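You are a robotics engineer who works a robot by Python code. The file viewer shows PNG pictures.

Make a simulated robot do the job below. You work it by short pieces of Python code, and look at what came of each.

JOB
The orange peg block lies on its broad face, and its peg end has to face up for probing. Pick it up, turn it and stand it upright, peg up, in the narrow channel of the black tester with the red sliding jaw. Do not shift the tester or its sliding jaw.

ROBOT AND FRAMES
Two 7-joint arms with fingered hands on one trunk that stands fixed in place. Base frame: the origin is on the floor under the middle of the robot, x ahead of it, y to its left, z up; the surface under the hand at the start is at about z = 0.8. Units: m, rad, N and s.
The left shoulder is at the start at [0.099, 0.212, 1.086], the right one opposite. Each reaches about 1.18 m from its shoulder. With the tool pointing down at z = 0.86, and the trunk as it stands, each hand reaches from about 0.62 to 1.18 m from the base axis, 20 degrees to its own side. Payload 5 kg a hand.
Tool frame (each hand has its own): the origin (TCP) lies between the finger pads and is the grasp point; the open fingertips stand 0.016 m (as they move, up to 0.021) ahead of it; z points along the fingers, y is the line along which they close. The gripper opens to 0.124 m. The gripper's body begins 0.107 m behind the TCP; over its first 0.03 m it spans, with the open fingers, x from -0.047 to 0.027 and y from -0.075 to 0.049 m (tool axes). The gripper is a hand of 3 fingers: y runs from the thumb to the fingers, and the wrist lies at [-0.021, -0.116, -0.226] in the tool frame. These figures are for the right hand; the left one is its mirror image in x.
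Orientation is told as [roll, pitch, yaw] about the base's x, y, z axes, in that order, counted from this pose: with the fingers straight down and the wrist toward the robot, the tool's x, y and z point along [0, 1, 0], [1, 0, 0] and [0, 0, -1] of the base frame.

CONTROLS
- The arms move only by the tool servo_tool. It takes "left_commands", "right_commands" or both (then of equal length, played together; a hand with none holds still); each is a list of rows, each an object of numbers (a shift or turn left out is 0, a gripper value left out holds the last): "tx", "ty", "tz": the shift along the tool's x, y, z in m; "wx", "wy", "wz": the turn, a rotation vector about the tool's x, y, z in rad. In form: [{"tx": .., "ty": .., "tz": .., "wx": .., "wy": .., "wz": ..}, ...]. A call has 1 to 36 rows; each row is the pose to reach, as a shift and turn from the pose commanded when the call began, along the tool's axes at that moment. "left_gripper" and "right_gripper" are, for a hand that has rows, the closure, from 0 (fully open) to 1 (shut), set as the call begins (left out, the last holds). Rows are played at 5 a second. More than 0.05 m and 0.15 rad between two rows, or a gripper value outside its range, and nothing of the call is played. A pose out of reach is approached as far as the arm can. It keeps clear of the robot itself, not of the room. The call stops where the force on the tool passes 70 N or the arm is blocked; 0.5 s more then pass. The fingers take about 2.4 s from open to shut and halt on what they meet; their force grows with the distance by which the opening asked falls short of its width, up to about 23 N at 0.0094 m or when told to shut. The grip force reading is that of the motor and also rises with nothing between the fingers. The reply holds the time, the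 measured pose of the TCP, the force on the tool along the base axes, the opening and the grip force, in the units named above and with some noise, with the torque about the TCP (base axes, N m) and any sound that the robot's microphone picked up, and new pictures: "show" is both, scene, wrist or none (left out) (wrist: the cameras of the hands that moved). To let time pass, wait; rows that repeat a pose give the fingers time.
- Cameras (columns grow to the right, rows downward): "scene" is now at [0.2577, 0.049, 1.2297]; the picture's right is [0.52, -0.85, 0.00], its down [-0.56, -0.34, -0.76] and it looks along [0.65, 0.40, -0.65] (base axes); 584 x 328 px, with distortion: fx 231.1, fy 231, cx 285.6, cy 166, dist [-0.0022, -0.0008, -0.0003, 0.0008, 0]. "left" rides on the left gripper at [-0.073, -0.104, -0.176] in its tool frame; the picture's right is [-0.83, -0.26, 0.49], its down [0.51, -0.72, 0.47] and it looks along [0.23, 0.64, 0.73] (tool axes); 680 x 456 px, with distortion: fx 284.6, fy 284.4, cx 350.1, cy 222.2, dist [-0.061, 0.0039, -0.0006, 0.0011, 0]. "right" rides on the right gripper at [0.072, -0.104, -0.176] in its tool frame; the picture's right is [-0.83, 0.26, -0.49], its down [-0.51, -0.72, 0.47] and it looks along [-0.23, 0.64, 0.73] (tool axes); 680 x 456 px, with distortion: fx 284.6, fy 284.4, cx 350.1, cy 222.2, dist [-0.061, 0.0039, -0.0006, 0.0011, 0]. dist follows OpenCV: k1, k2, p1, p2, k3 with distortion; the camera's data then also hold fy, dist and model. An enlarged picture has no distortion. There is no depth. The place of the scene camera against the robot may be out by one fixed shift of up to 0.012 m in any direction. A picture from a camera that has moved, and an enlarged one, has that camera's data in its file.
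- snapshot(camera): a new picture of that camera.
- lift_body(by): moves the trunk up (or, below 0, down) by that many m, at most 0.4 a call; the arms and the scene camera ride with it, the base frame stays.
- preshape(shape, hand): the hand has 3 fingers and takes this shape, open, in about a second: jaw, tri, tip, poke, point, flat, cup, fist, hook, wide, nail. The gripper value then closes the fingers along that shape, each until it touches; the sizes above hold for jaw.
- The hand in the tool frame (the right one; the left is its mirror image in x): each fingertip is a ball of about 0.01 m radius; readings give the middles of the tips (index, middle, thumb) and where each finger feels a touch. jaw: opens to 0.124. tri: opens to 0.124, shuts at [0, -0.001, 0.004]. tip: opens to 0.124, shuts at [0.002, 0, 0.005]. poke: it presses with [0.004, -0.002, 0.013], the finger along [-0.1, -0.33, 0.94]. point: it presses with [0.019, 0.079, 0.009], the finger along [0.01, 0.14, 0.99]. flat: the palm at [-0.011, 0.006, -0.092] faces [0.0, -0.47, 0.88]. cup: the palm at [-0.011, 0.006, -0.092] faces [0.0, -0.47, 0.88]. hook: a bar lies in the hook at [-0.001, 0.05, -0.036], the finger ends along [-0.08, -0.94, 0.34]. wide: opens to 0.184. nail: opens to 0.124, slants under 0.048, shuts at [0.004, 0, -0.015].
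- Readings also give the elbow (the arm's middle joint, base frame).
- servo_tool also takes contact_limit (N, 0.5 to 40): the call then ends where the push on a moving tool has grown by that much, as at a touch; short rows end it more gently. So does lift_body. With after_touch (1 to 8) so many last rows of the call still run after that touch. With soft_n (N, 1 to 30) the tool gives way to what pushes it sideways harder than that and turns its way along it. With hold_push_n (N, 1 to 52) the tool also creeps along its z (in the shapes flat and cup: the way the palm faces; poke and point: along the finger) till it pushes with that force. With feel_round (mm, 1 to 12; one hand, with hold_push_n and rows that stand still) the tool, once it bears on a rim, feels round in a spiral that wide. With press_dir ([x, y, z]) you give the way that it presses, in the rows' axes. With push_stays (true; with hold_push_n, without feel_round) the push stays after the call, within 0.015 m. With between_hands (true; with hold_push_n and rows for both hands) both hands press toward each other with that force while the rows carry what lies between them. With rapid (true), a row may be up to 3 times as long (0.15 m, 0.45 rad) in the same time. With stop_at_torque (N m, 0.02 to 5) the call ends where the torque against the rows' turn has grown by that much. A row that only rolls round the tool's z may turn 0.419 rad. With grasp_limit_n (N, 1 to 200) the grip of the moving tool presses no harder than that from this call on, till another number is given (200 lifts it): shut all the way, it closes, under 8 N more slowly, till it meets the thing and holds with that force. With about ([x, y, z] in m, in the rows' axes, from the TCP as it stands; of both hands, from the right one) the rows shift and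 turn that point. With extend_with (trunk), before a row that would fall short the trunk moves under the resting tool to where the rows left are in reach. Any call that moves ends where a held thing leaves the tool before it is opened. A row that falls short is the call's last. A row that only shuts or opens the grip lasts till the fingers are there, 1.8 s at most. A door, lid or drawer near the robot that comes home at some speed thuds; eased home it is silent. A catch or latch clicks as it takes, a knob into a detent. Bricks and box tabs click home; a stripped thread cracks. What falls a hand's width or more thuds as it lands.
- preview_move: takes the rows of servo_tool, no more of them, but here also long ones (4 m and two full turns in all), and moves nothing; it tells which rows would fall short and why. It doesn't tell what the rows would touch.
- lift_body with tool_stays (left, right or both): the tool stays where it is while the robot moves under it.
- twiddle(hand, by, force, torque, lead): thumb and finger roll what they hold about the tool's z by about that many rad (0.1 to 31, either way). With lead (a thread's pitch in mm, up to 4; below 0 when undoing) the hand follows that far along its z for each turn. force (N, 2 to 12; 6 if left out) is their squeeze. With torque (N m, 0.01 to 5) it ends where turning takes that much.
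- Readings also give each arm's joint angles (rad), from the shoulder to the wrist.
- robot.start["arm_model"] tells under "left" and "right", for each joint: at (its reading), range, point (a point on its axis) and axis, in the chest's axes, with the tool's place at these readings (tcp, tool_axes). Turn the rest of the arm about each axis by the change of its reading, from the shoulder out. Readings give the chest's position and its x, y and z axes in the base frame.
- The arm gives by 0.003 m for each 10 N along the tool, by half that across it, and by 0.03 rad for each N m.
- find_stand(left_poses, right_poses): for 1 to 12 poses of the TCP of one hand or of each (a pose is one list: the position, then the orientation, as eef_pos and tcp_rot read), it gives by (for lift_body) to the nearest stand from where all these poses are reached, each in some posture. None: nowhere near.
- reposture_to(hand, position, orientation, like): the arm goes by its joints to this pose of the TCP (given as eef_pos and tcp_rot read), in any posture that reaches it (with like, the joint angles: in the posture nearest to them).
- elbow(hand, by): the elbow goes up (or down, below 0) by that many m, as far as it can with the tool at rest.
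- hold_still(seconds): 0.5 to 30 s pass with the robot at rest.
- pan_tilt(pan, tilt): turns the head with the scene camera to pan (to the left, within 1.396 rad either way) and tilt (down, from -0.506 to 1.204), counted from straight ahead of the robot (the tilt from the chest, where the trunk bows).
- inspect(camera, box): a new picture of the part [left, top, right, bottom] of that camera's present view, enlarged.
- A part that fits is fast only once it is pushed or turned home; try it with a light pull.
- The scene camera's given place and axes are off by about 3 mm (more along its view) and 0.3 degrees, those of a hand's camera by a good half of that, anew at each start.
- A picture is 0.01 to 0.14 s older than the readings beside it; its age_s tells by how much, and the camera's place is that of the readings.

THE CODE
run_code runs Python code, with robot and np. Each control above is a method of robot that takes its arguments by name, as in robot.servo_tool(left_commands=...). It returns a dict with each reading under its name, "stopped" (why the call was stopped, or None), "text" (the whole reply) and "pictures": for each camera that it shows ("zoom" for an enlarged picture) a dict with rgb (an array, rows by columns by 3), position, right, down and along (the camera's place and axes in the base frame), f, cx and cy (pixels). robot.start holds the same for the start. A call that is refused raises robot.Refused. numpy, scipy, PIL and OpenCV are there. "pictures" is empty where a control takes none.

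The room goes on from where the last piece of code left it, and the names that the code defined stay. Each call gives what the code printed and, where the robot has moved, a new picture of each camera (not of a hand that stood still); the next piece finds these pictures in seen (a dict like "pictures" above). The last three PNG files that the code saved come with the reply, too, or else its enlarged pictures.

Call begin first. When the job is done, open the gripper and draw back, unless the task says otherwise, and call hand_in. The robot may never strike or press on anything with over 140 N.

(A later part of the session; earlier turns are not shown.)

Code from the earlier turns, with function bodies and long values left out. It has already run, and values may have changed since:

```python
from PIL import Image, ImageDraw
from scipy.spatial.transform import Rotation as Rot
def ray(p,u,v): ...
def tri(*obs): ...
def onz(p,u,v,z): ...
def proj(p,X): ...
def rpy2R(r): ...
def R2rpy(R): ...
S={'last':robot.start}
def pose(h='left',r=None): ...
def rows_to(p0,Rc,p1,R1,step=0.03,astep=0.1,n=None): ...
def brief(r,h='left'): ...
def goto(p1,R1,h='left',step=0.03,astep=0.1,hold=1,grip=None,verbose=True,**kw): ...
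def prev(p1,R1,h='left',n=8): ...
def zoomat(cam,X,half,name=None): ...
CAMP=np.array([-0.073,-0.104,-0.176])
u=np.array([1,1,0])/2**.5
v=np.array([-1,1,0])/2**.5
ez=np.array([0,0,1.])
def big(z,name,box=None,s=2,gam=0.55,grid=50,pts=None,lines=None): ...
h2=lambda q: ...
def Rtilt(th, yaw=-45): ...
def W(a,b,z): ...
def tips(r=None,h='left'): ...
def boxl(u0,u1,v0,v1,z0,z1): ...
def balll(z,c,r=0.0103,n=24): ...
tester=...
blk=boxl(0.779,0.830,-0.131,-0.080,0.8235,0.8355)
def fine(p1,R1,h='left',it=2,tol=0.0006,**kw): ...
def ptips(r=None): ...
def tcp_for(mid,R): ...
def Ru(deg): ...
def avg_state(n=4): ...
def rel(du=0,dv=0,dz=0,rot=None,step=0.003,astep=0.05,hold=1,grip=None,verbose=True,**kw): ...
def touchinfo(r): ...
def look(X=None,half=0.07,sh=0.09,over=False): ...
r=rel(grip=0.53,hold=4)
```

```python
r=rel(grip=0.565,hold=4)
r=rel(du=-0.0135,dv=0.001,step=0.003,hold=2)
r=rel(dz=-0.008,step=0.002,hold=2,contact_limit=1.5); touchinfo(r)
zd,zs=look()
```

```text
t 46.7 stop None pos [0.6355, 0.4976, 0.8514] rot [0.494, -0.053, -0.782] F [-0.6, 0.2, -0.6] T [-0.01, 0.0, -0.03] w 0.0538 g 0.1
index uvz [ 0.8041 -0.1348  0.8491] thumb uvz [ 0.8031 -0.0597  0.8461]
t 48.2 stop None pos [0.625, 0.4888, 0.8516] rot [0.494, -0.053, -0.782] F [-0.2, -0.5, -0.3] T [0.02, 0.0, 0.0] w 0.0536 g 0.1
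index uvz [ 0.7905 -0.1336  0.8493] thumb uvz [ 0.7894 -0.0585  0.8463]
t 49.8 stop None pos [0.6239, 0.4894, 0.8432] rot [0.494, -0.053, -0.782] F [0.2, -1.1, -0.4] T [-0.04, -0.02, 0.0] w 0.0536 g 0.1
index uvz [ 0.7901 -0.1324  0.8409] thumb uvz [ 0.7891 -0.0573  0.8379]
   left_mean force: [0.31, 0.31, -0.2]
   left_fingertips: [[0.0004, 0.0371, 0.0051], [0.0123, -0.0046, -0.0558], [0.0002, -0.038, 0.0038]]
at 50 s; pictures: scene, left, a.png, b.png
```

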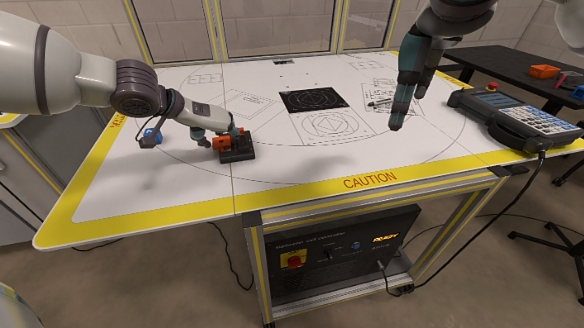

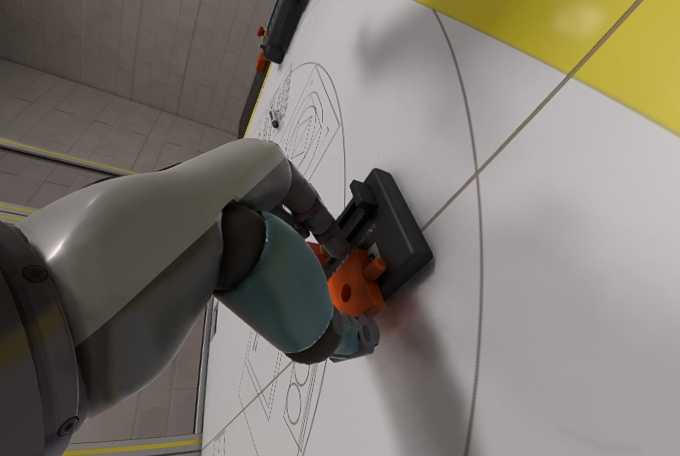

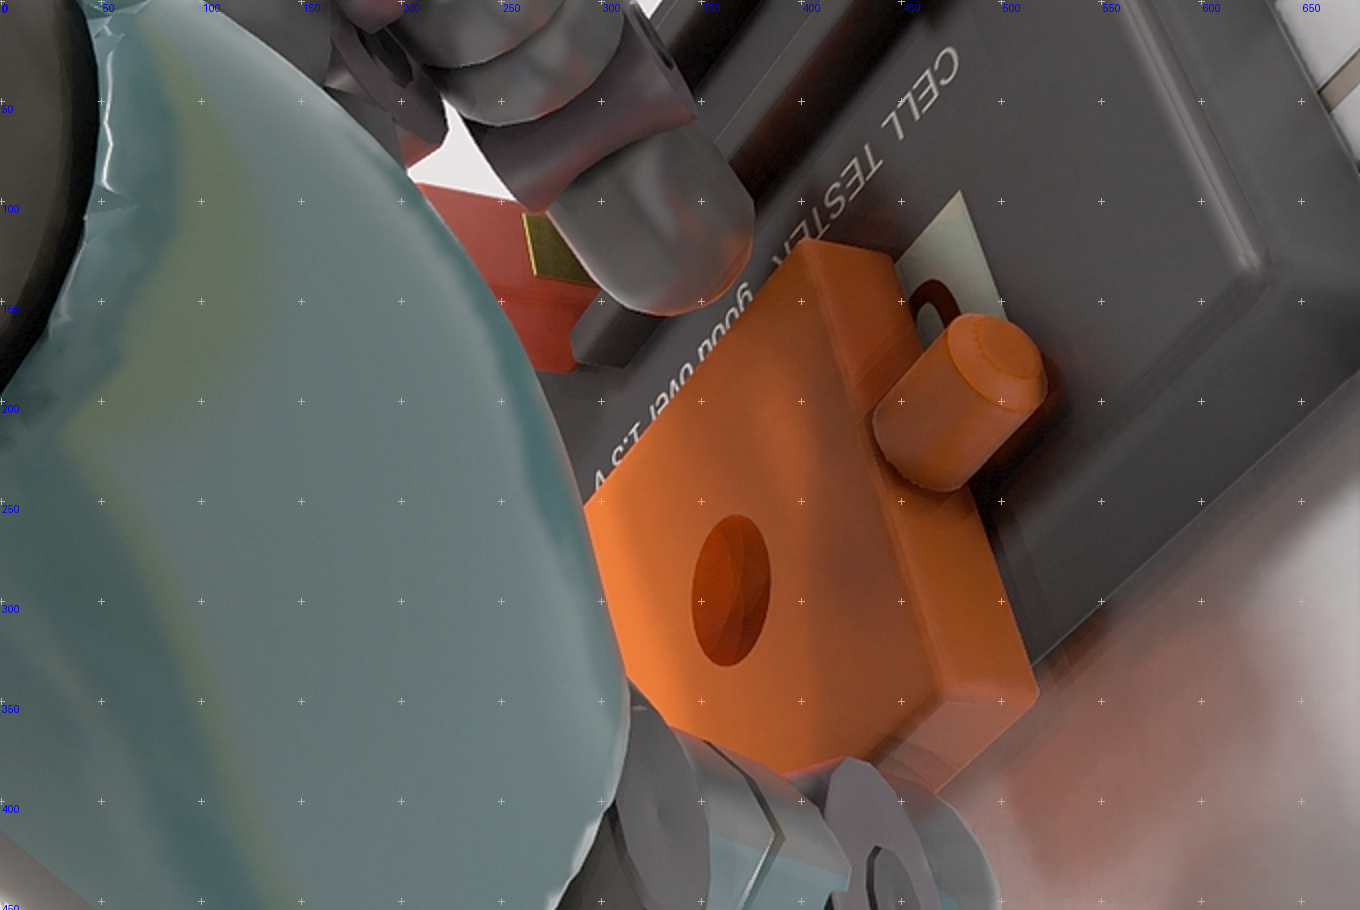

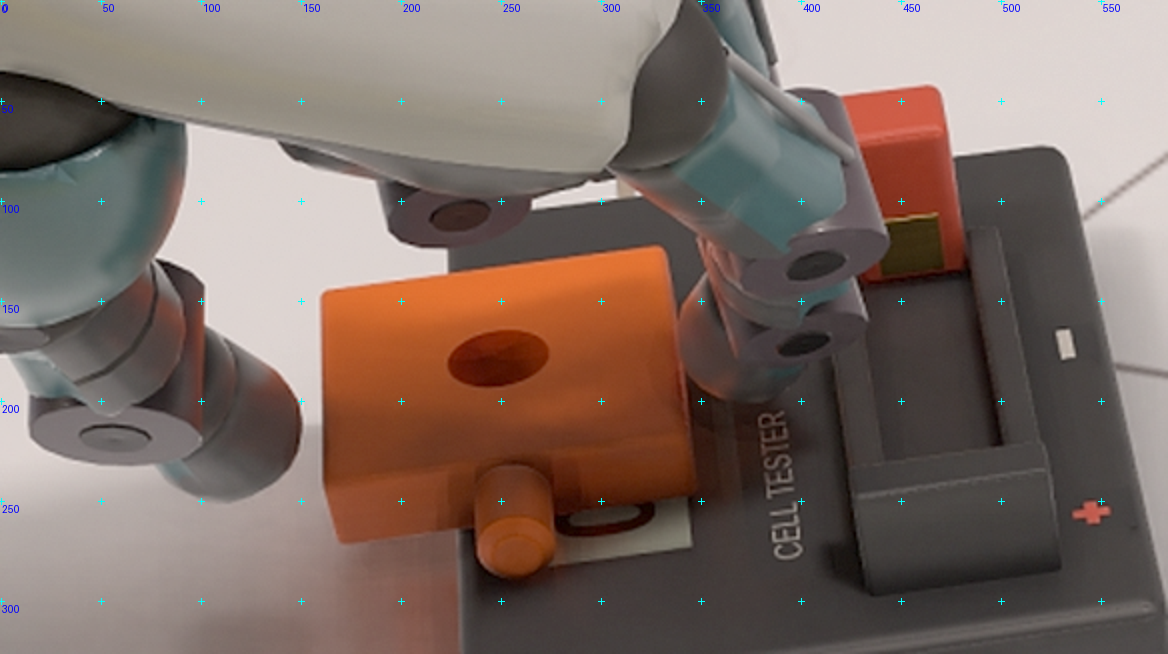

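```python
r=rel(dv=-0.0013,hold=2)
r=rel(dz=-0.0105,step=0.001,hold=2,contact_limit=1.5); touchinfo(r)
r=rel(hold=3); touchinfo(r)
zd,zs=look()
```

```text
t 50.5 stop None pos [0.6247, 0.4879, 0.8436] rot [0.494, -0.053, -0.782] F [0.1, -0.7, 0.2] T [-0.02, 0.01, -0.03] w 0.0536 g 0.0
index uvz [ 0.7896 -0.134   0.8413] thumb uvz [ 0.7886 -0.059   0.8383]
t 52.8 stop stopped in row 9 (left hand): the force on the tool changed by as much as was asked; the commanded pose now lies on the row's line, as far along as the tool got pos [0.6245, 0.4871, 0.8345] rot [0.494, -0.053, -0.782] F [0.2, -0.8, 0.2] T [-0.03, -0.04, 0.0] w 0.0536 g 0.0
index uvz [ 0.7889 -0.1344  0.8322] thumb uvz [ 0.7879 -0.0594  0.8292]
   left_fingertips: [[0.0004, 0.0371, 0.0051], [0.0123, -0.0046, -0.0558], [0.0002, -0.038, 0.0038]]
   stopped in row 9 (left hand): the force on the tool changed by as much as was asked; the commanded pose now lies on the row's line, as far along as the tool got
t 53.7 stop None pos [0.6246, 0.4871, 0.8345] rot [0.494, -0.053, -0.782] F [0.3, 0.5, 0.5] T [0.0, -0.03, 0.0] w 0.0536 g 0.0
index uvz [ 0.789  -0.1345  0.8322] thumb uvz [ 0.7879 -0.0594  0.8292]
   left_mean force: [0.04, -0.12, 0.56]
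   left_fingertips: [[0.0004, 0.0371, 0.0051], [0.0123, -0.0046, -0.0558], [0.0002, -0.038, 0.0038]]
   left_touch: [[-0.0037, 0.0394, 0.0164], -, -]
at 54 s; pictures: scene, left, a.png, b.png
```

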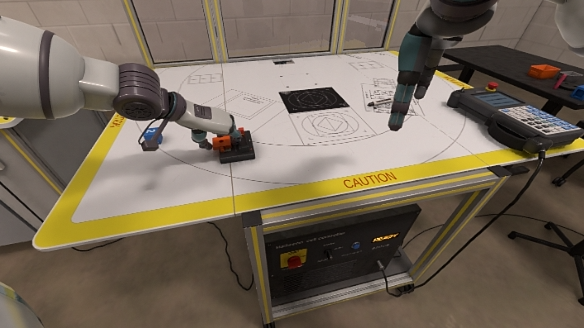

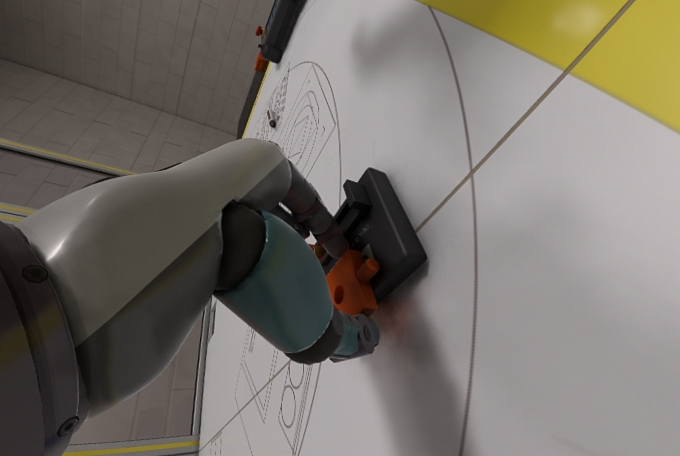

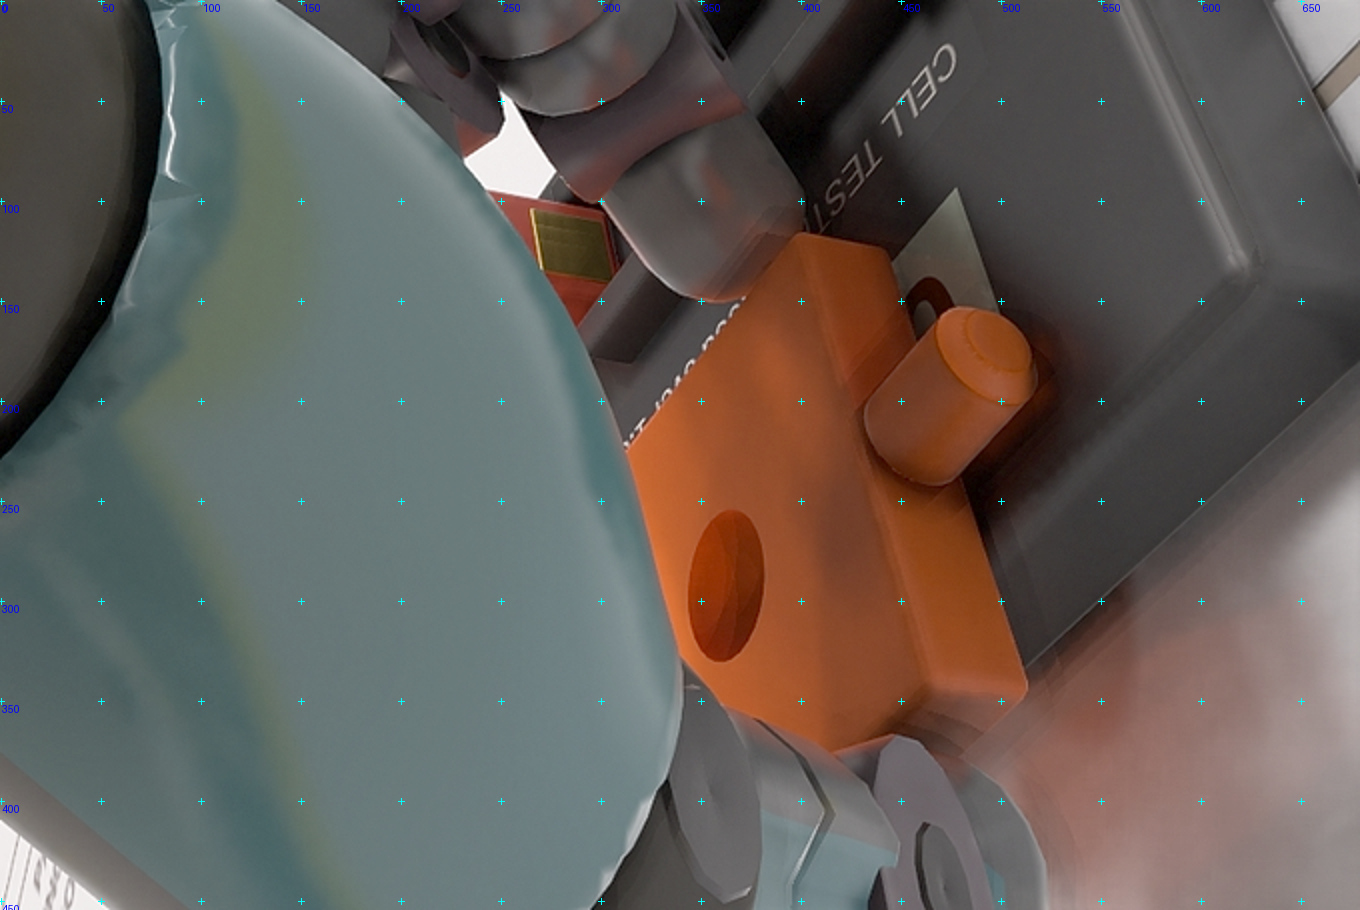

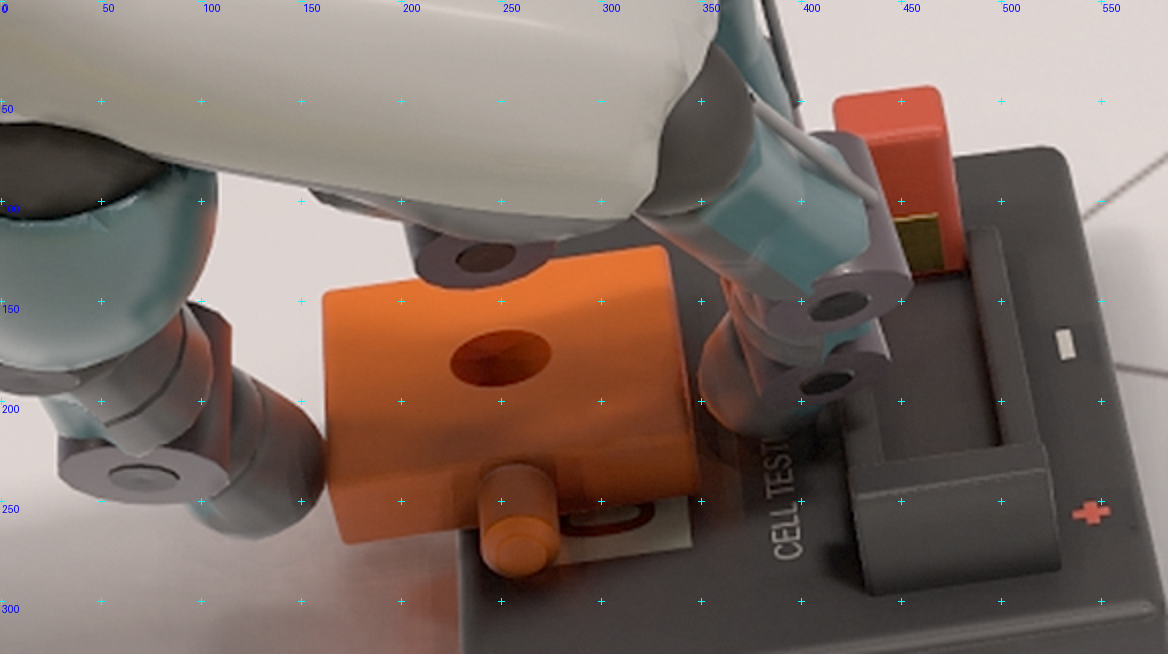

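```python
def contacts(r):
    p,R=pose('left',r); f=np.array(r['left_fingertips']); t=r.get('left_touch'); print('touch',t)
    try:
        for nm,i in (('index',0),('thumb',2)):
            if t[i] is not None and not isinstance(t[i],str):
                d=R@(np.array(t[i])-f[i]); print(nm,'contact-centre uvz',np.array([d@u,d@v,d[2]]))
    except Exception as e: print(e)
r=rel(grip=0.70,hold=5,grasp_limit_n=5); touchinfo(r); contacts(r)
zd,zs=look()
```

```text
t 55.5 stop None pos [0.6246, 0.4871, 0.8347] rot [0.494, -0.053, -0.782] F [-0.4, -0.1, 2.2] T [-0.04, -0.02, -0.02] w 0.0481 g 5.0
index uvz [ 0.7884 -0.1321  0.8322] thumb uvz [ 0.7881 -0.0619  0.8289]
   left_mean force: [0.32, -0.17, 0.96]
   left_fingertips: [[-0.0001, 0.0347, 0.0049], [0.0121, -0.0032, -0.0679], [0.0, -0.0356, 0.0045]]
   left_touch: [[-0.001, 0.0276, 0.0072], -, [0.0, -0.0259, 0.0039]]
touch [[-0.001, 0.0276, 0.0072], None, [0.0, -0.0259, 0.0039]]
index contact-centre uvz [ 0.0003  0.007  -0.0028]
thumb contact-centre uvz [-0.0003 -0.0097  0.001 ]
at 56 s; pictures: scene, left, a.png, b.png
```

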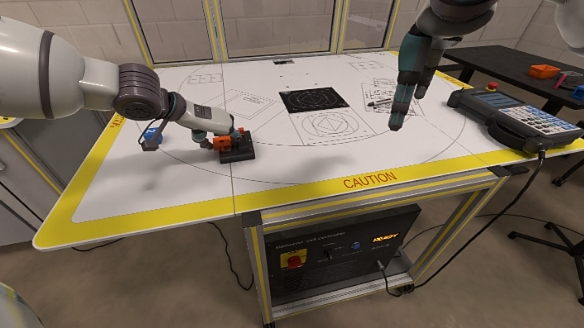

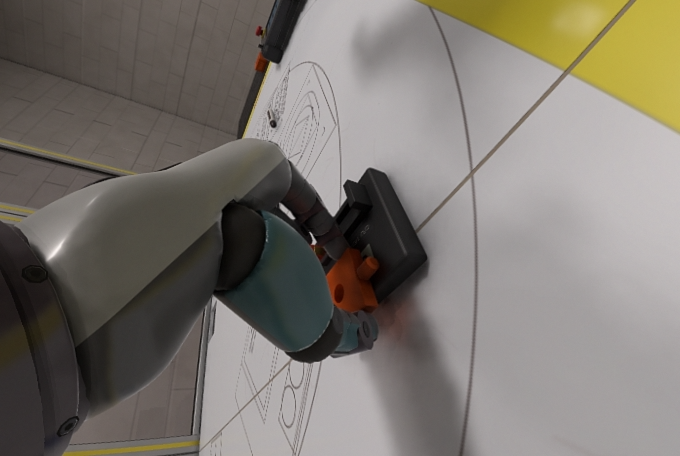

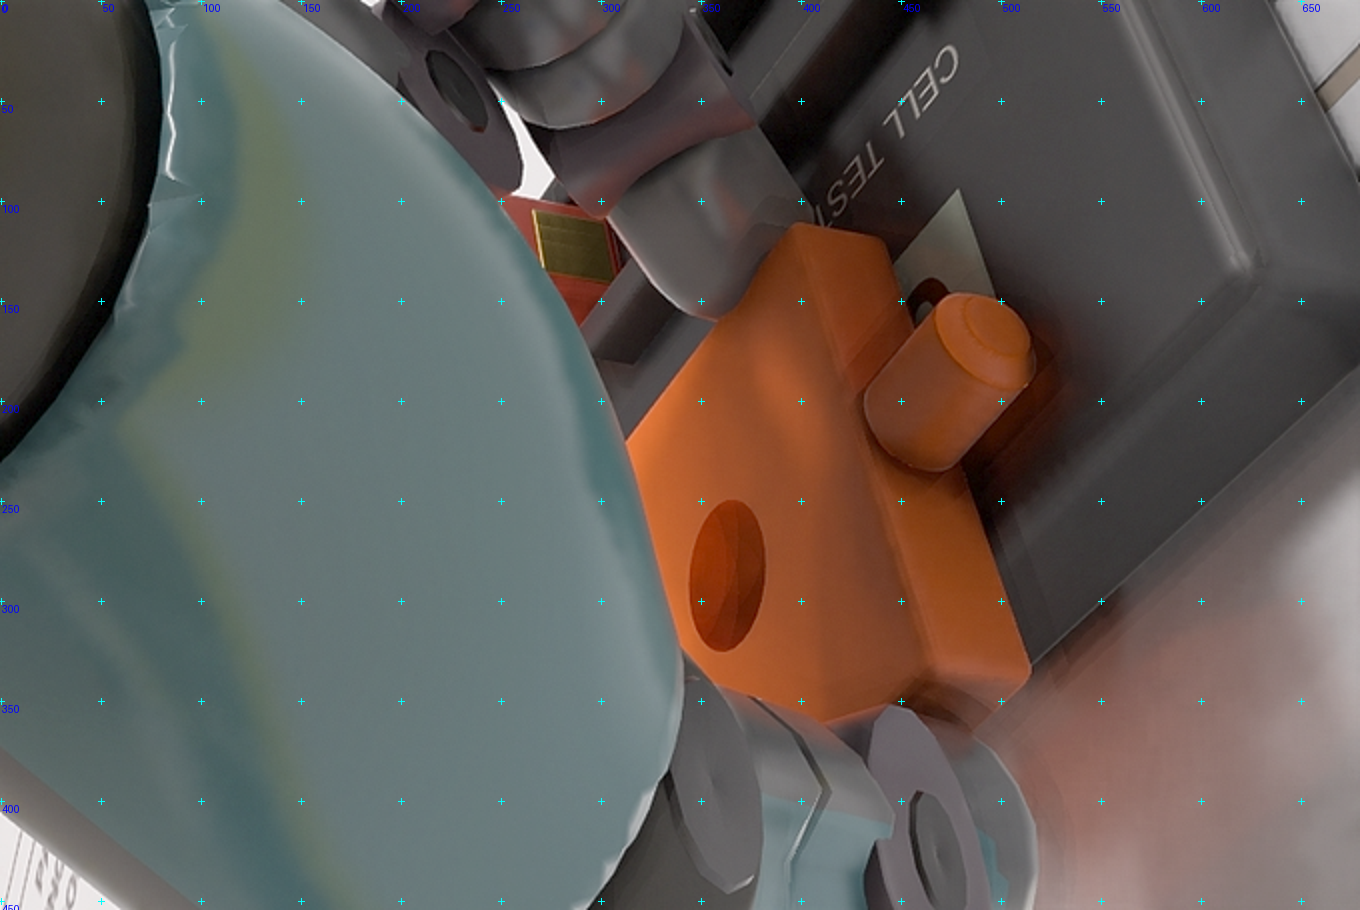

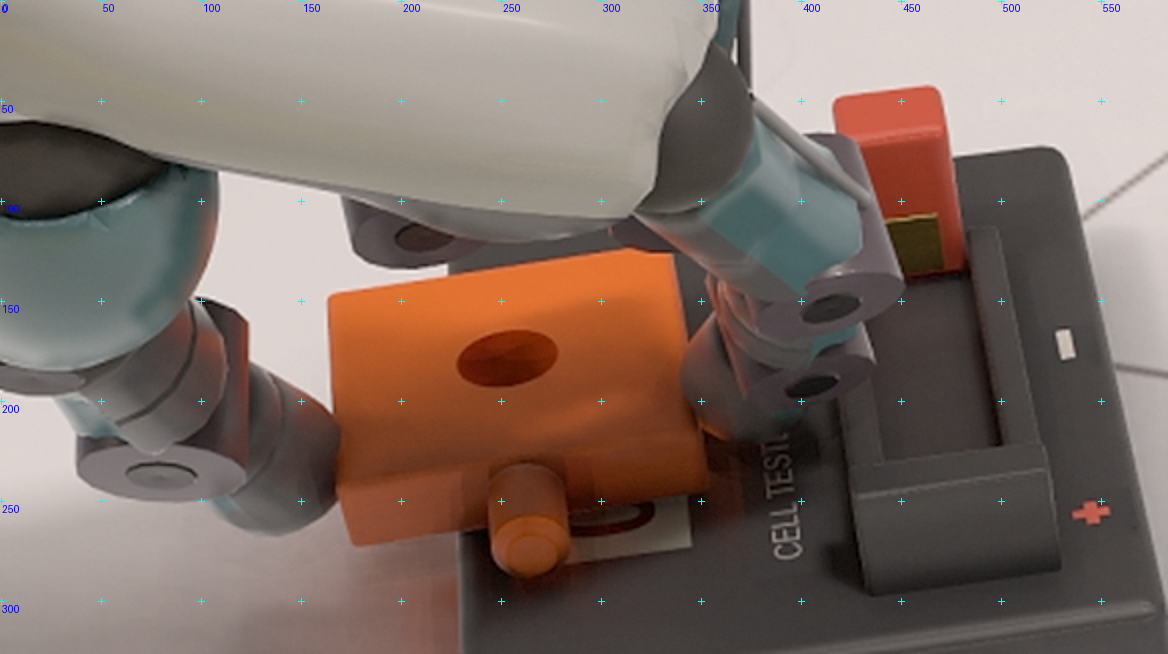

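```python
r=rel(grip=0.75,hold=3,grasp_limit_n=9); touchinfo(r); contacts(r)
r=rel(dz=0.008,step=0.001,hold=4); touchinfo(r); contacts(r)
zd,zs=look()
```

```text
t 56.5 stop None pos [0.6246, 0.4869, 0.835] rot [0.495, -0.054, -0.781] F [0.4, -0.1, 1.3] T [-0.08, -0.05, -0.01] w 0.0461 g 8.7
index uvz [ 0.7885 -0.1299  0.8328] thumb uvz [ 0.7881 -0.0635  0.8293]
   left_mean force: [0.22, -0.38, 1.03]
   left_fingertips: [[0.0003, 0.0324, 0.0046], [0.0119, -0.003, -0.0699], [0.0002, -0.0341, 0.0045]]
   left_touch: [[-0.0013, 0.0282, 0.0069], -, [0.0001, -0.0257, 0.0037]]
touch [[-0.0013, 0.0282, 0.0069], None, [0.0001, -0.0257, 0.0037]]
index contact-centre uvz [-0.0003  0.004  -0.003 ]
thumb contact-centre uvz [-0.0004 -0.0084  0.0011]
t 59.2 stop None pos [0.6267, 0.4889, 0.845] rot [0.496, -0.053, -0.782] F [1.0, -0.5, -0.1] T [0.0, 0.0, -0.01] w 0.0456 g 8.9
index uvz [ 0.7914 -0.13    0.8428] thumb uvz [ 0.7911 -0.0636  0.8393]
   left_mean force: [-0.19, 0.01, -0.04]
   left_fingertips: [[0.0003, 0.0324, 0.0046], [0.0119, -0.003, -0.0699], [0.0002, -0.0341, 0.0045]]
   left_touch: [[-0.0008, 0.0263, 0.0054], -, [-0.0001, -0.0268, 0.0036]]
touch [[-0.0008, 0.0263, 0.0054], None, [-0.0001, -0.0268, 0.0036]]
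index contact-centre uvz [-0.0006  0.006  -0.0015]
thumb contact-centre uvz [-0.0007 -0.0073  0.001 ]
at 59 s; pictures: scene, left, a.png, b.png
```

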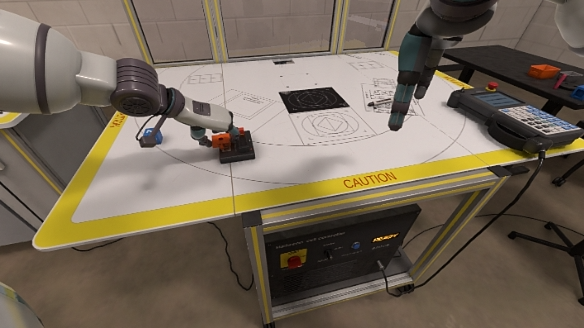

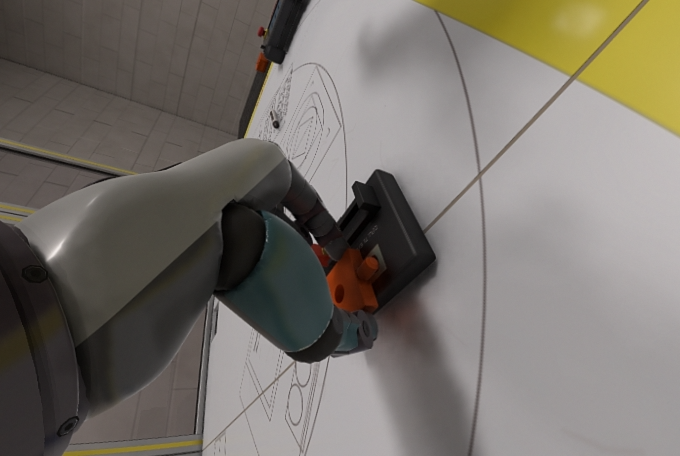

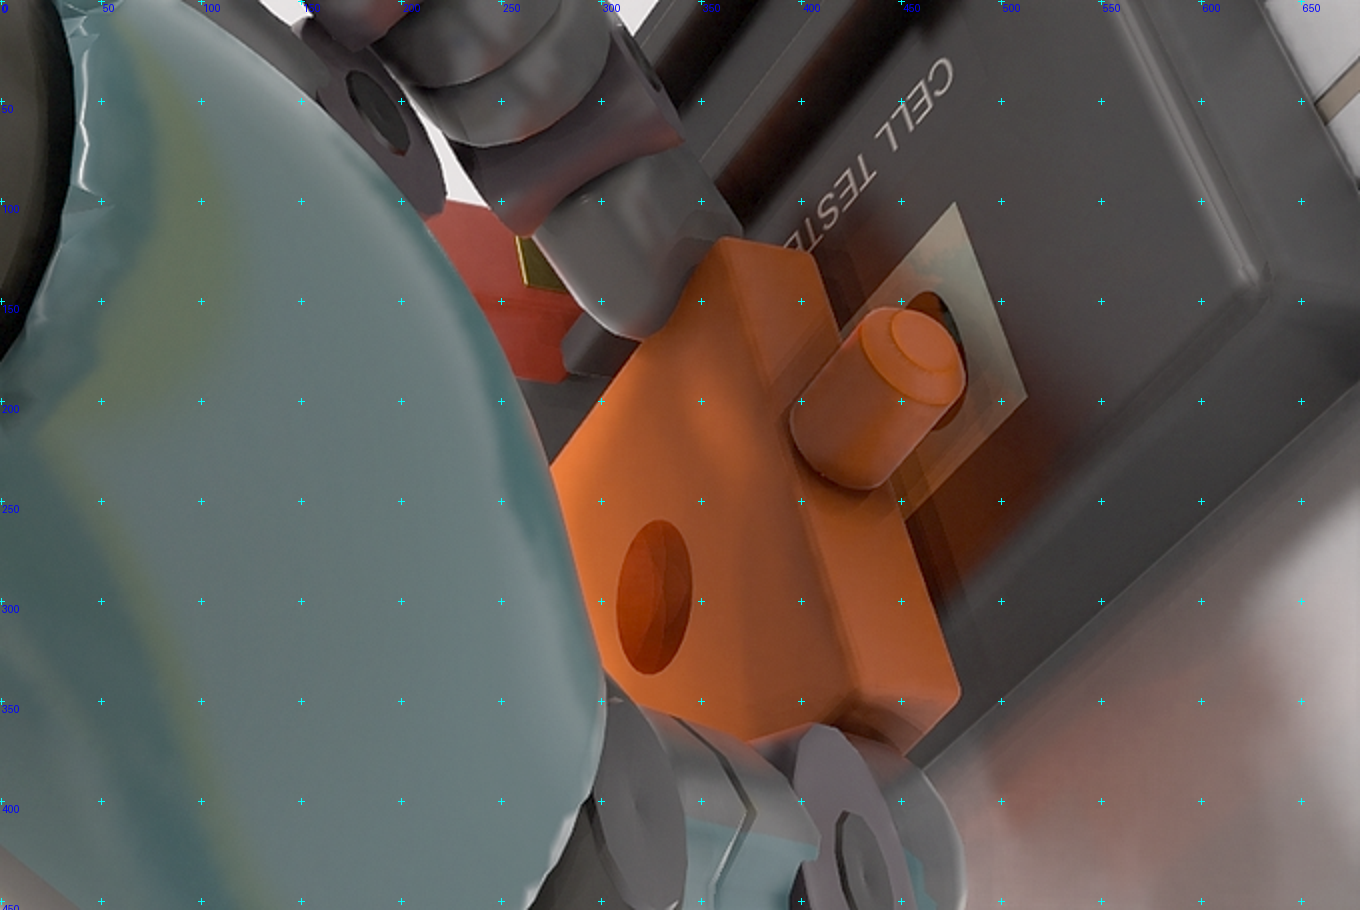

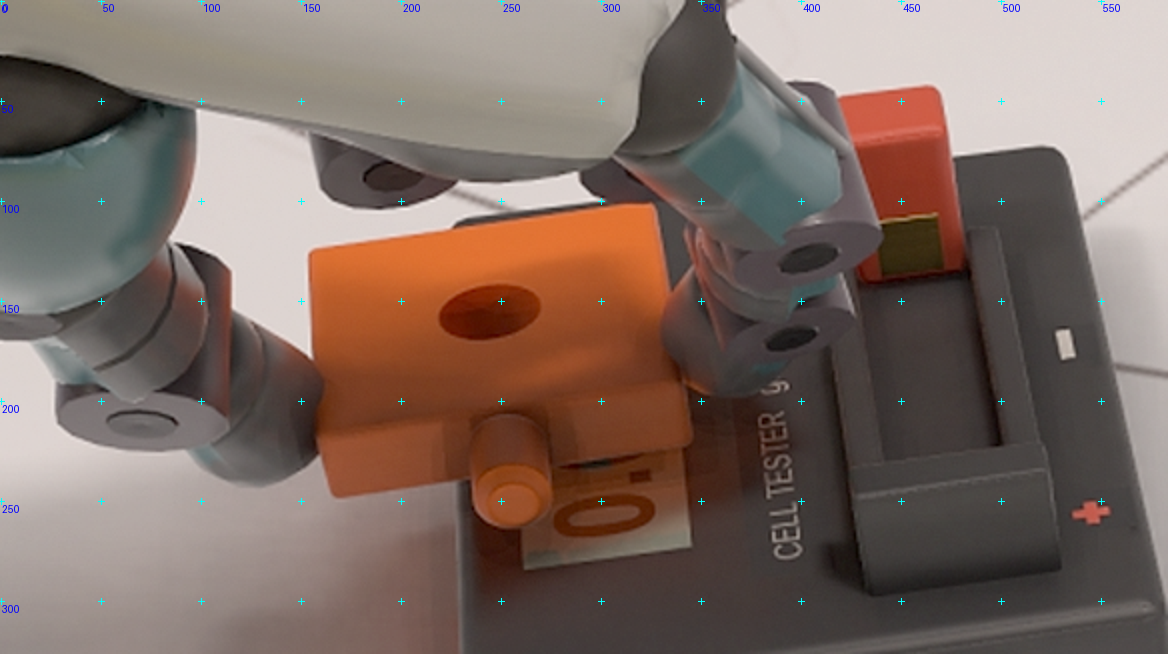

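```python
BOX=[300,215,440,335]
def handzoom():
    return robot.inspect(camera='left',box=BOX)['pictures']['zoom']
def omask(z):
    a=z['rgb'].astype(float); return (a[...,0]>1.9*a[...,1]*0.9)&(a[...,0]>3.0*a[...,2])&(a[...,0]>50)
h0=handzoom()
r=robot.hold_still(seconds=4); S['last']=r; brief(r); touchinfo(r)
h1=handzoom()
for h in (h0,h1):
    m=omask(h); ys,xs=np.nonzero(m); print(m.sum(),xs.mean(),ys.mean())
Image.fromarray(np.hstack([h0['rgb'],h1['rgb']])).save('a.png')
```

```text
t 63.2 stop None pos [0.6267, 0.4889, 0.845] rot [0.496, -0.053, -0.782] F [0.7, 0.7, 0.6] T [0.0, 0.01, -0.02] w 0.0456 g 9.0
   left_mean force: [-0.05, -0.11, -0.31]
   left_fingertips: [[0.0003, 0.0324, 0.0046], [0.0119, -0.003, -0.0699], [0.0002, -0.0341, 0.0045]]
   left_touch: [[0.0004, 0.026, 0.0052], -, [0.0003, -0.0258, 0.0039]]
35902 267.98000111414405 242.88588379477466
36033 268.28618211084284 242.96023089945328
at 63 s; pictures: scene, a.png
```

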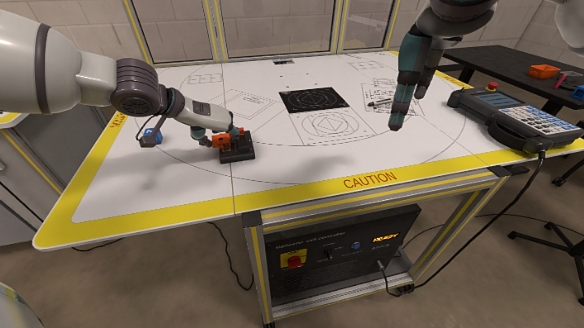

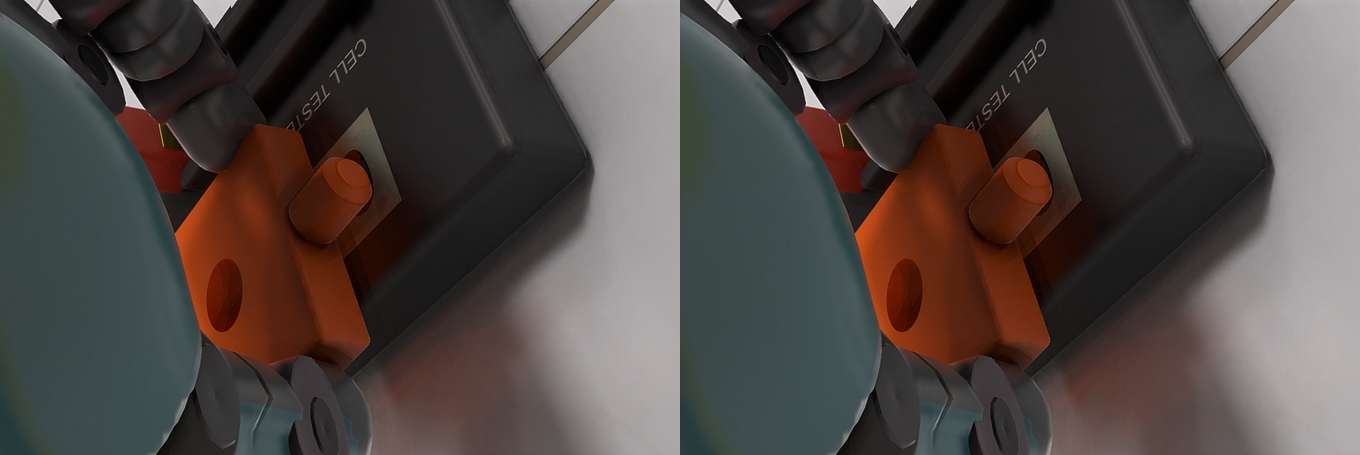

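```python
r=rel(dz=0.047,step=0.004,hold=1); touchinfo(r)
p,R=pose()
Rturn=Rot.from_rotvec(ez*np.pi/2).as_matrix()@Rot.from_rotvec(v*np.pi/2).as_matrix()
Rf=Rturn@Ru(1.5)@R
print(Rf,R2rpy(Rf))
prev(p,Rf,n=12)
print(r['left_joint angles'])
rows=rows_to(p,R,p,Rf,n=30)
for k in (0,9,19,29):
    w=[rows[k][q] for q in ('wx','wy','wz')]; Rk=R@Rot.from_rotvec(w).as_matrix()
    print(k,'wrist',p+Rk@[0.021,-0.116,-0.226],'cam',p+Rk@CAMP)
```

```text
t 66.3 stop None pos [0.625, 0.4886, 0.8928] rot [0.496, -0.049, -0.782] F [0.0, -0.3, -0.2] T [0.01, 0.0, 0.0] w 0.0457 g 9.0
index uvz [ 0.79   -0.129   0.8905] thumb uvz [ 0.7896 -0.0626  0.8873]
   left_fingertips: [[0.0003, 0.0324, 0.0046], [0.0119, -0.003, -0.0699], [0.0002, -0.0341, 0.0045]]
   left_touch: [[-0.0004, 0.0263, 0.0052], -, [0.0002, -0.026, 0.0045]]
[[-0.3463  0.6908  0.6348]
 [ 0.3267  0.7231 -0.6087]
 [-0.8794 -0.0034 -0.4761]] [-1.0746  0.0034  0.8082]
every row is in reach
left fingertips at the last pose, as now bent (base frame): [[0.651, 0.509, 0.889], [0.574, 0.533, 0.915], [0.604, 0.461, 0.89]]
[0.794, 2.042, -0.459, 2.201, 1.353, -0.293, -0.127]
0 wrist [0.4718 0.5197 1.0941] cam [0.4441 0.4603 1.0093]
9 wrist [0.4543 0.5595 1.0683] cam [0.4551 0.4614 1.0252]
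19 wrist [0.4233 0.5733 1.0236] cam [0.4645 0.4755 1.0384]
29 wrist [0.3941 0.5491 0.9823] cam [0.4667 0.4967 1.0411]
at 66 s; pictures: scene, left
```

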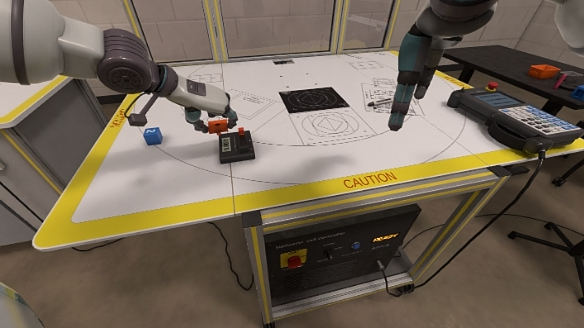

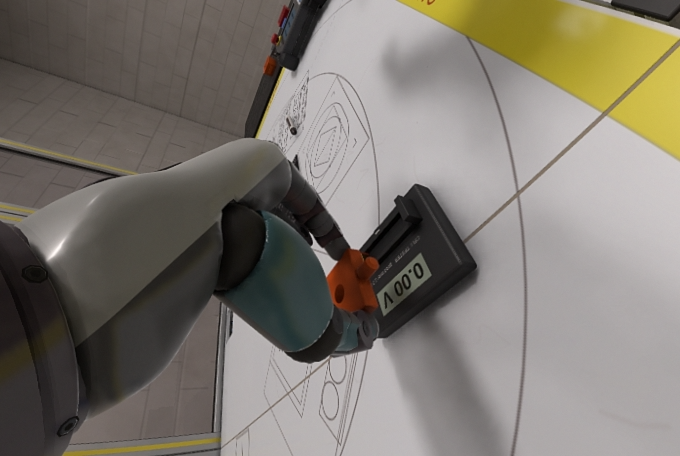

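```python
Rh=R@Rot.from_rotvec(Rot.from_matrix(R.T@Rf).as_rotvec()/2).as_matrix()
r=goto(p,Rh,astep=0.05); touchinfo(r); print(r['left_joint angles'])
if not r['stopped']:
    r=goto(p,Rf,astep=0.05,hold=2); touchinfo(r); print(r['left_joint angles'],r['left_elbow'])
ptips()
h2_=handzoom()
Image.fromarray(np.hstack([h1['rgb'],h2_['rgb']])).save('a.png')
zs=zoomat('scene',W(0.80,-0.12,0.87),0.11); big(zs,'b.png',gam=0.7)
```

```text
t 71.6 stop None pos [0.625, 0.4898, 0.8924] rot [-0.302, -0.364, 0.024] F [0.4, 0.6, 0.5] T [0.0, 0.0, 0.02] w 0.0458 g 9.1
   left_fingertips: [[0.0003, 0.0324, 0.0046], [0.012, -0.0021, -0.0707], [-0.0011, -0.0338, 0.0038]]
   left_touch: [[0.0003, 0.026, 0.0053], -, [-0.0013, -0.0258, 0.0036]]
[1.267, 1.909, -0.934, 2.162, 1.222, -0.168, 0.794]
t 76.3 stop None pos [0.6251, 0.4872, 0.8941] rot [-1.081, 0.001, 0.811] F [-0.1, -0.2, -0.7] T [0.04, 0.0, 0.0] w 0.0457 g 9.3
   left_mean force: [-0.42, -0.03, 0.19]
   left_fingertips: [[0.0003, 0.0324, 0.0046], [0.012, -0.0021, -0.0707], [-0.0011, -0.0338, 0.0038]]
   left_touch: [[-0.0007, 0.0262, 0.0053], -, [-0.0018, -0.026, 0.0032]]
[2.314, 1.904, -1.92, 2.26, 0.473, -0.38, 2.264] [-0.0209, 0.6744, 1.0591]
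index uvz [ 0.819  -0.1006  0.8916] thumb uvz [ 0.7528 -0.1022  0.8933]
at 76 s; pictures: scene, left, a.png, b.png
```

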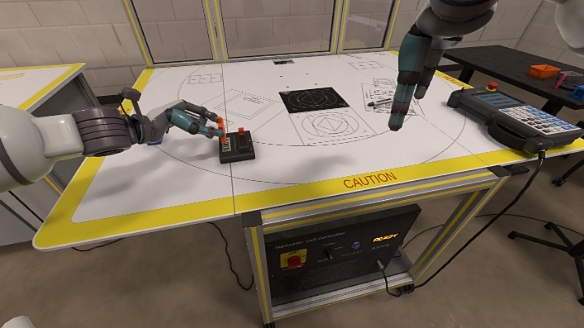

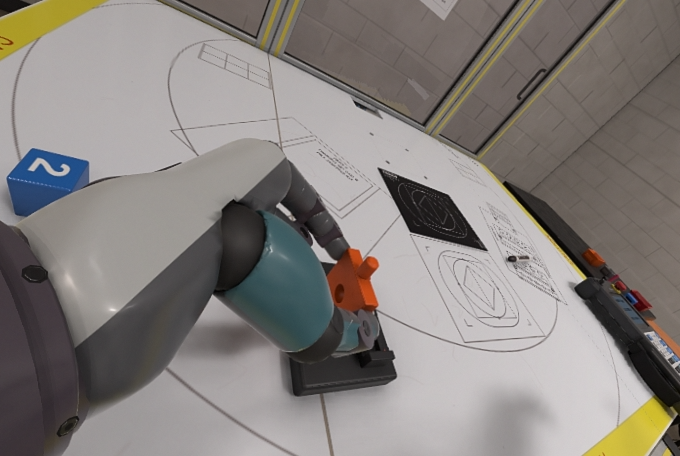

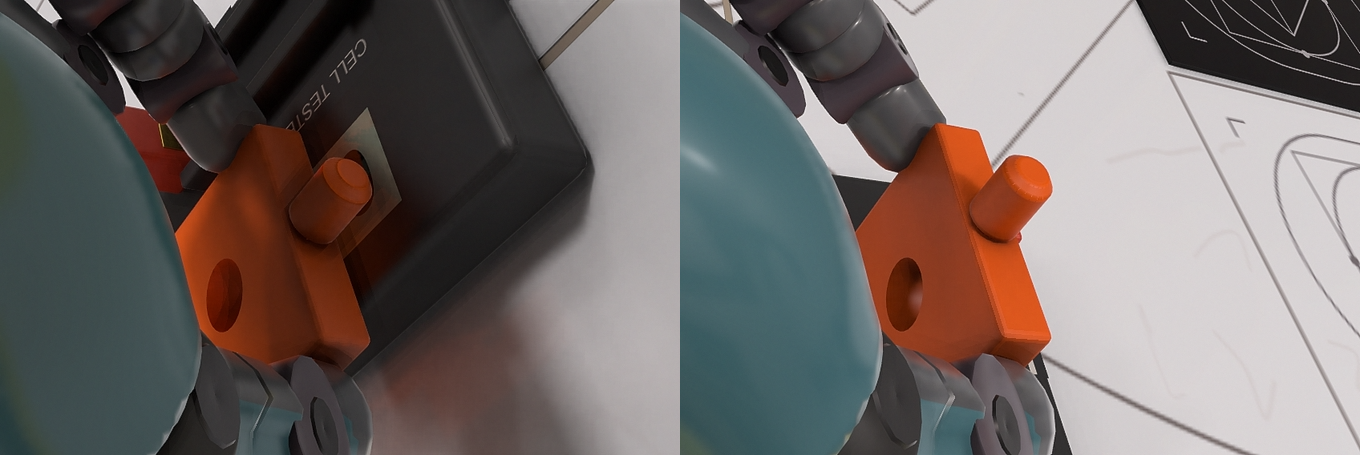

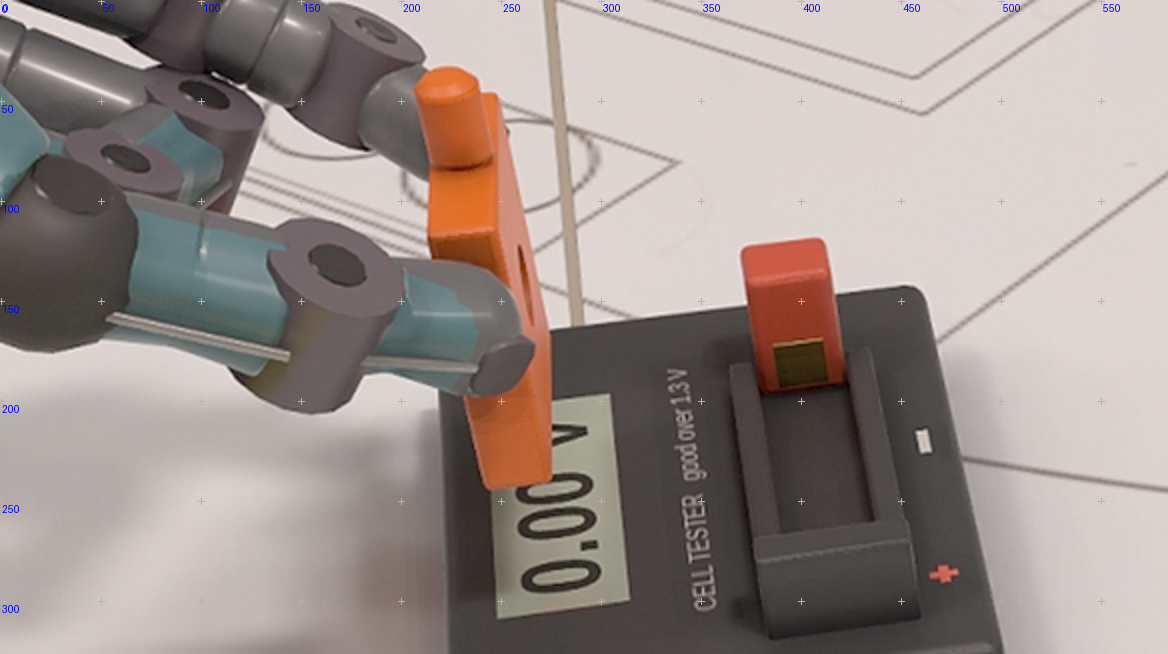

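```python
Rr=rpy2R([0,0,np.radians(75)]); pr=np.array([0.84,0.29,0.94])
prev(pr,Rr,h='right',n=12)
camr=pr+Rr@[0.072,-0.104,-0.176]; d=Rr.T@(W(0.79,-0.158,0.85)-camr)
al=d@[-0.23,0.64,0.73]; print(camr,350+284*(d@[-0.83,0.26,-0.49])/al,222+284*(d@[-0.51,-0.72,0.47])/al)
```

```text
right hand would fall short: row 10, 11, 12 (row 10: joint 7 at its end (1 is at the shoulder); short by 0.006 m and 0.035 rad; another posture of the arm reaches the last pose; with extend_with the robot looks for a place from which the rows are in reach)
right fingertips at the last pose, as now bent (base frame): [[0.85, 0.361, 0.937], [0.874, 0.356, 0.936], [0.822, 0.221, 0.939]]
[0.7435 0.2082 1.116 ] 174.1046997077428 131.88317026320067
at 76 s; pictures: scene
```

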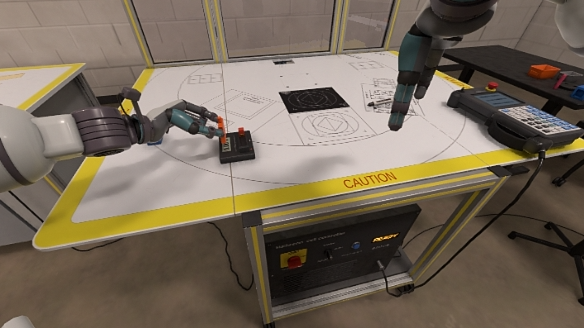

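```python
for yaw,pit,pr in [(58,20,[0.86,0.30,0.94]),(58,35,[0.88,0.33,0.95]),(65,35,[0.88,0.33,0.95]),(50,35,[0.88,0.31,0.95])]:
    Rr=rpy2R([0,-np.radians(pit),np.radians(yaw)]); pr=np.array(pr)
    prev(pr,Rr,h='right',n=12)
    camr=pr+Rr@[0.072,-0.104,-0.176]; d=Rr.T@(W(0.79,-0.158,0.85)-camr)
    al=d@[-0.23,0.64,0.73]; print(yaw,pit,camr,350+284*(d@[-0.83,0.26,-0.49])/al,222+284*(d@[-0.51,-0.72,0.47])/al,'wrist',pr+Rr@[-0.021,-0.116,-0.226])
```

```text
every row is in reach
right fingertips at the last pose, as now bent (base frame): [[0.889, 0.363, 0.962], [0.911, 0.351, 0.961], [0.825, 0.244, 0.915]]
58 20 [0.7153 0.2042 1.0698] 32.416538518061486 186.15329957893175 wrist [0.7791 0.1309 1.1127]
every row is in reach
right fingertips at the last pose, as now bent (base frame): [[0.905, 0.387, 0.989], [0.926, 0.374, 0.989], [0.85, 0.282, 0.908]]
58 35 [0.7203 0.2103 1.0345] -76.47782229035312 231.99412286801152 wrist [0.7788 0.1284 1.0686]
every row is in reach
right fingertips at the last pose, as now bent (base frame): [[0.897, 0.389, 0.989], [0.921, 0.38, 0.989], [0.856, 0.278, 0.908]]
65 35 [0.7361 0.1917 1.0345] -18.66801323135195 217.22298555036764 wrist [0.8041 0.1175 1.0686]
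every row is in reach
right fingertips at the last pose, as now bent (base frame): [[0.912, 0.363, 0.989], [0.932, 0.348, 0.989], [0.843, 0.266, 0.908]]
50 35 [0.7052 0.2137 1.0345] -142.24475338261794 235.59103632882028 wrist [0.7517 0.1244 1.0686]
at 76 s; pictures: scene
```

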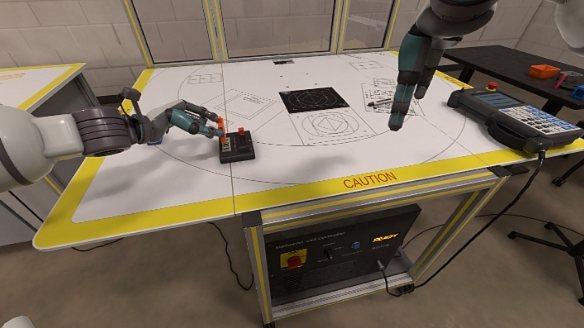

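```python
cands=[]
for yaw,pit,til in [(70,25,20),(75,35,20),(80,35,10),(65,25,30),(75,25,30)]:
    Rr=rpy2R([0,-np.radians(pit),np.radians(yaw)])@Rot.from_rotvec([0,np.radians(til),0]).as_matrix()
    camr=np.array([0.77,0.22,1.08]); pr=camr-Rr@[0.072,-0.104,-0.176]
    prev(pr,Rr,h='right',n=12); cands.append((pr,Rr))
    d=Rr.T@(W(0.79,-0.158,0.85)-camr)
    al=d@[-0.23,0.64,0.73]; print(yaw,pit,til,pr,350+284*(d@[-0.83,0.26,-0.49])/al,222+284*(d@[-0.51,-0.72,0.47])/al,'wrist',pr+Rr@[-0.021,-0.116,-0.226])
```

```text
right hand would fall short: row 10, 11, 12 (row 10: joint 7 at its end (1 is at the shoulder); short by 0.008 m and 0.035 rad; another posture of the arm reaches the last pose; with extend_with the robot looks for a place from which the rows are in reach)
right fingertips at the last pose, as now bent (base frame): [[0.85, 0.446, 0.983], [0.873, 0.443, 0.975], [0.814, 0.322, 0.921]]
70 25 20 [0.8367 0.3815 0.9517] 140.242998721604 300.98541411583574 wrist [0.8623 0.168  1.0887]
right hand would fall short: row 10, 11, 12 (row 10: joint 7 at its end (1 is at the shoulder); short by 0.023 m and 0.087 rad; another posture of the arm reaches the last pose; with extend_with the robot looks for a place from which the rows are in reach)
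right fingertips at the last pose, as now bent (base frame): [[0.833, 0.465, 1.026], [0.857, 0.465, 1.019], [0.812, 0.35, 0.943]]
75 35 20 [0.8275 0.4056 0.984 ] 131.83052046844875 353.22215544586567 wrist [0.8661 0.1751 1.0855]
right hand would fall short: row 10, 11, 12 (row 10: joint 7 at its end (1 is at the shoulder); short by 0.026 m and 0.105 rad; another posture of the arm reaches the last pose; with extend_with the robot looks for a place from which the rows are in reach)
right fingertips at the last pose, as now bent (base frame): [[0.844, 0.462, 1.028], [0.869, 0.462, 1.024], [0.833, 0.345, 0.946]]
80 35 10 [0.843  0.4019 0.9874] 94.4537161213463 321.07401545891935 wrist [0.8637 0.1742 1.1002]
right hand would fall short: row 11, 12 (row 11: joint 7 at its end (1 is at the shoulder); short by 0.031 m and 0.122 rad; another posture of the arm reaches the last pose; with extend_with the robot looks for a place from which the rows are in reach)
right fingertips at the last pose, as now bent (base frame): [[0.838, 0.451, 0.986], [0.86, 0.448, 0.974], [0.792, 0.331, 0.923]]
65 25 30 [0.8202 0.3884 0.9532] 173.02618972581544 335.79970710889893 wrist [0.8616 0.1668 1.072 ]
right hand would fall short: row 10, 11, 12 (row 10: joint 7 at its end (1 is at the shoulder); short by 0.022 m and 0.087 rad; another posture of the arm reaches the last pose; with extend_with the robot looks for a place from which the rows are in reach)
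right fingertips at the last pose, as now bent (base frame): [[0.797, 0.459, 0.986], [0.819, 0.46, 0.974], [0.773, 0.333, 0.923]]
75 25 30 [0.7902 0.3946 0.9532] 222.01279556992222 322.86985270431484 wrist [0.8695 0.1835 1.072 ]
at 76 s; pictures: scene
```

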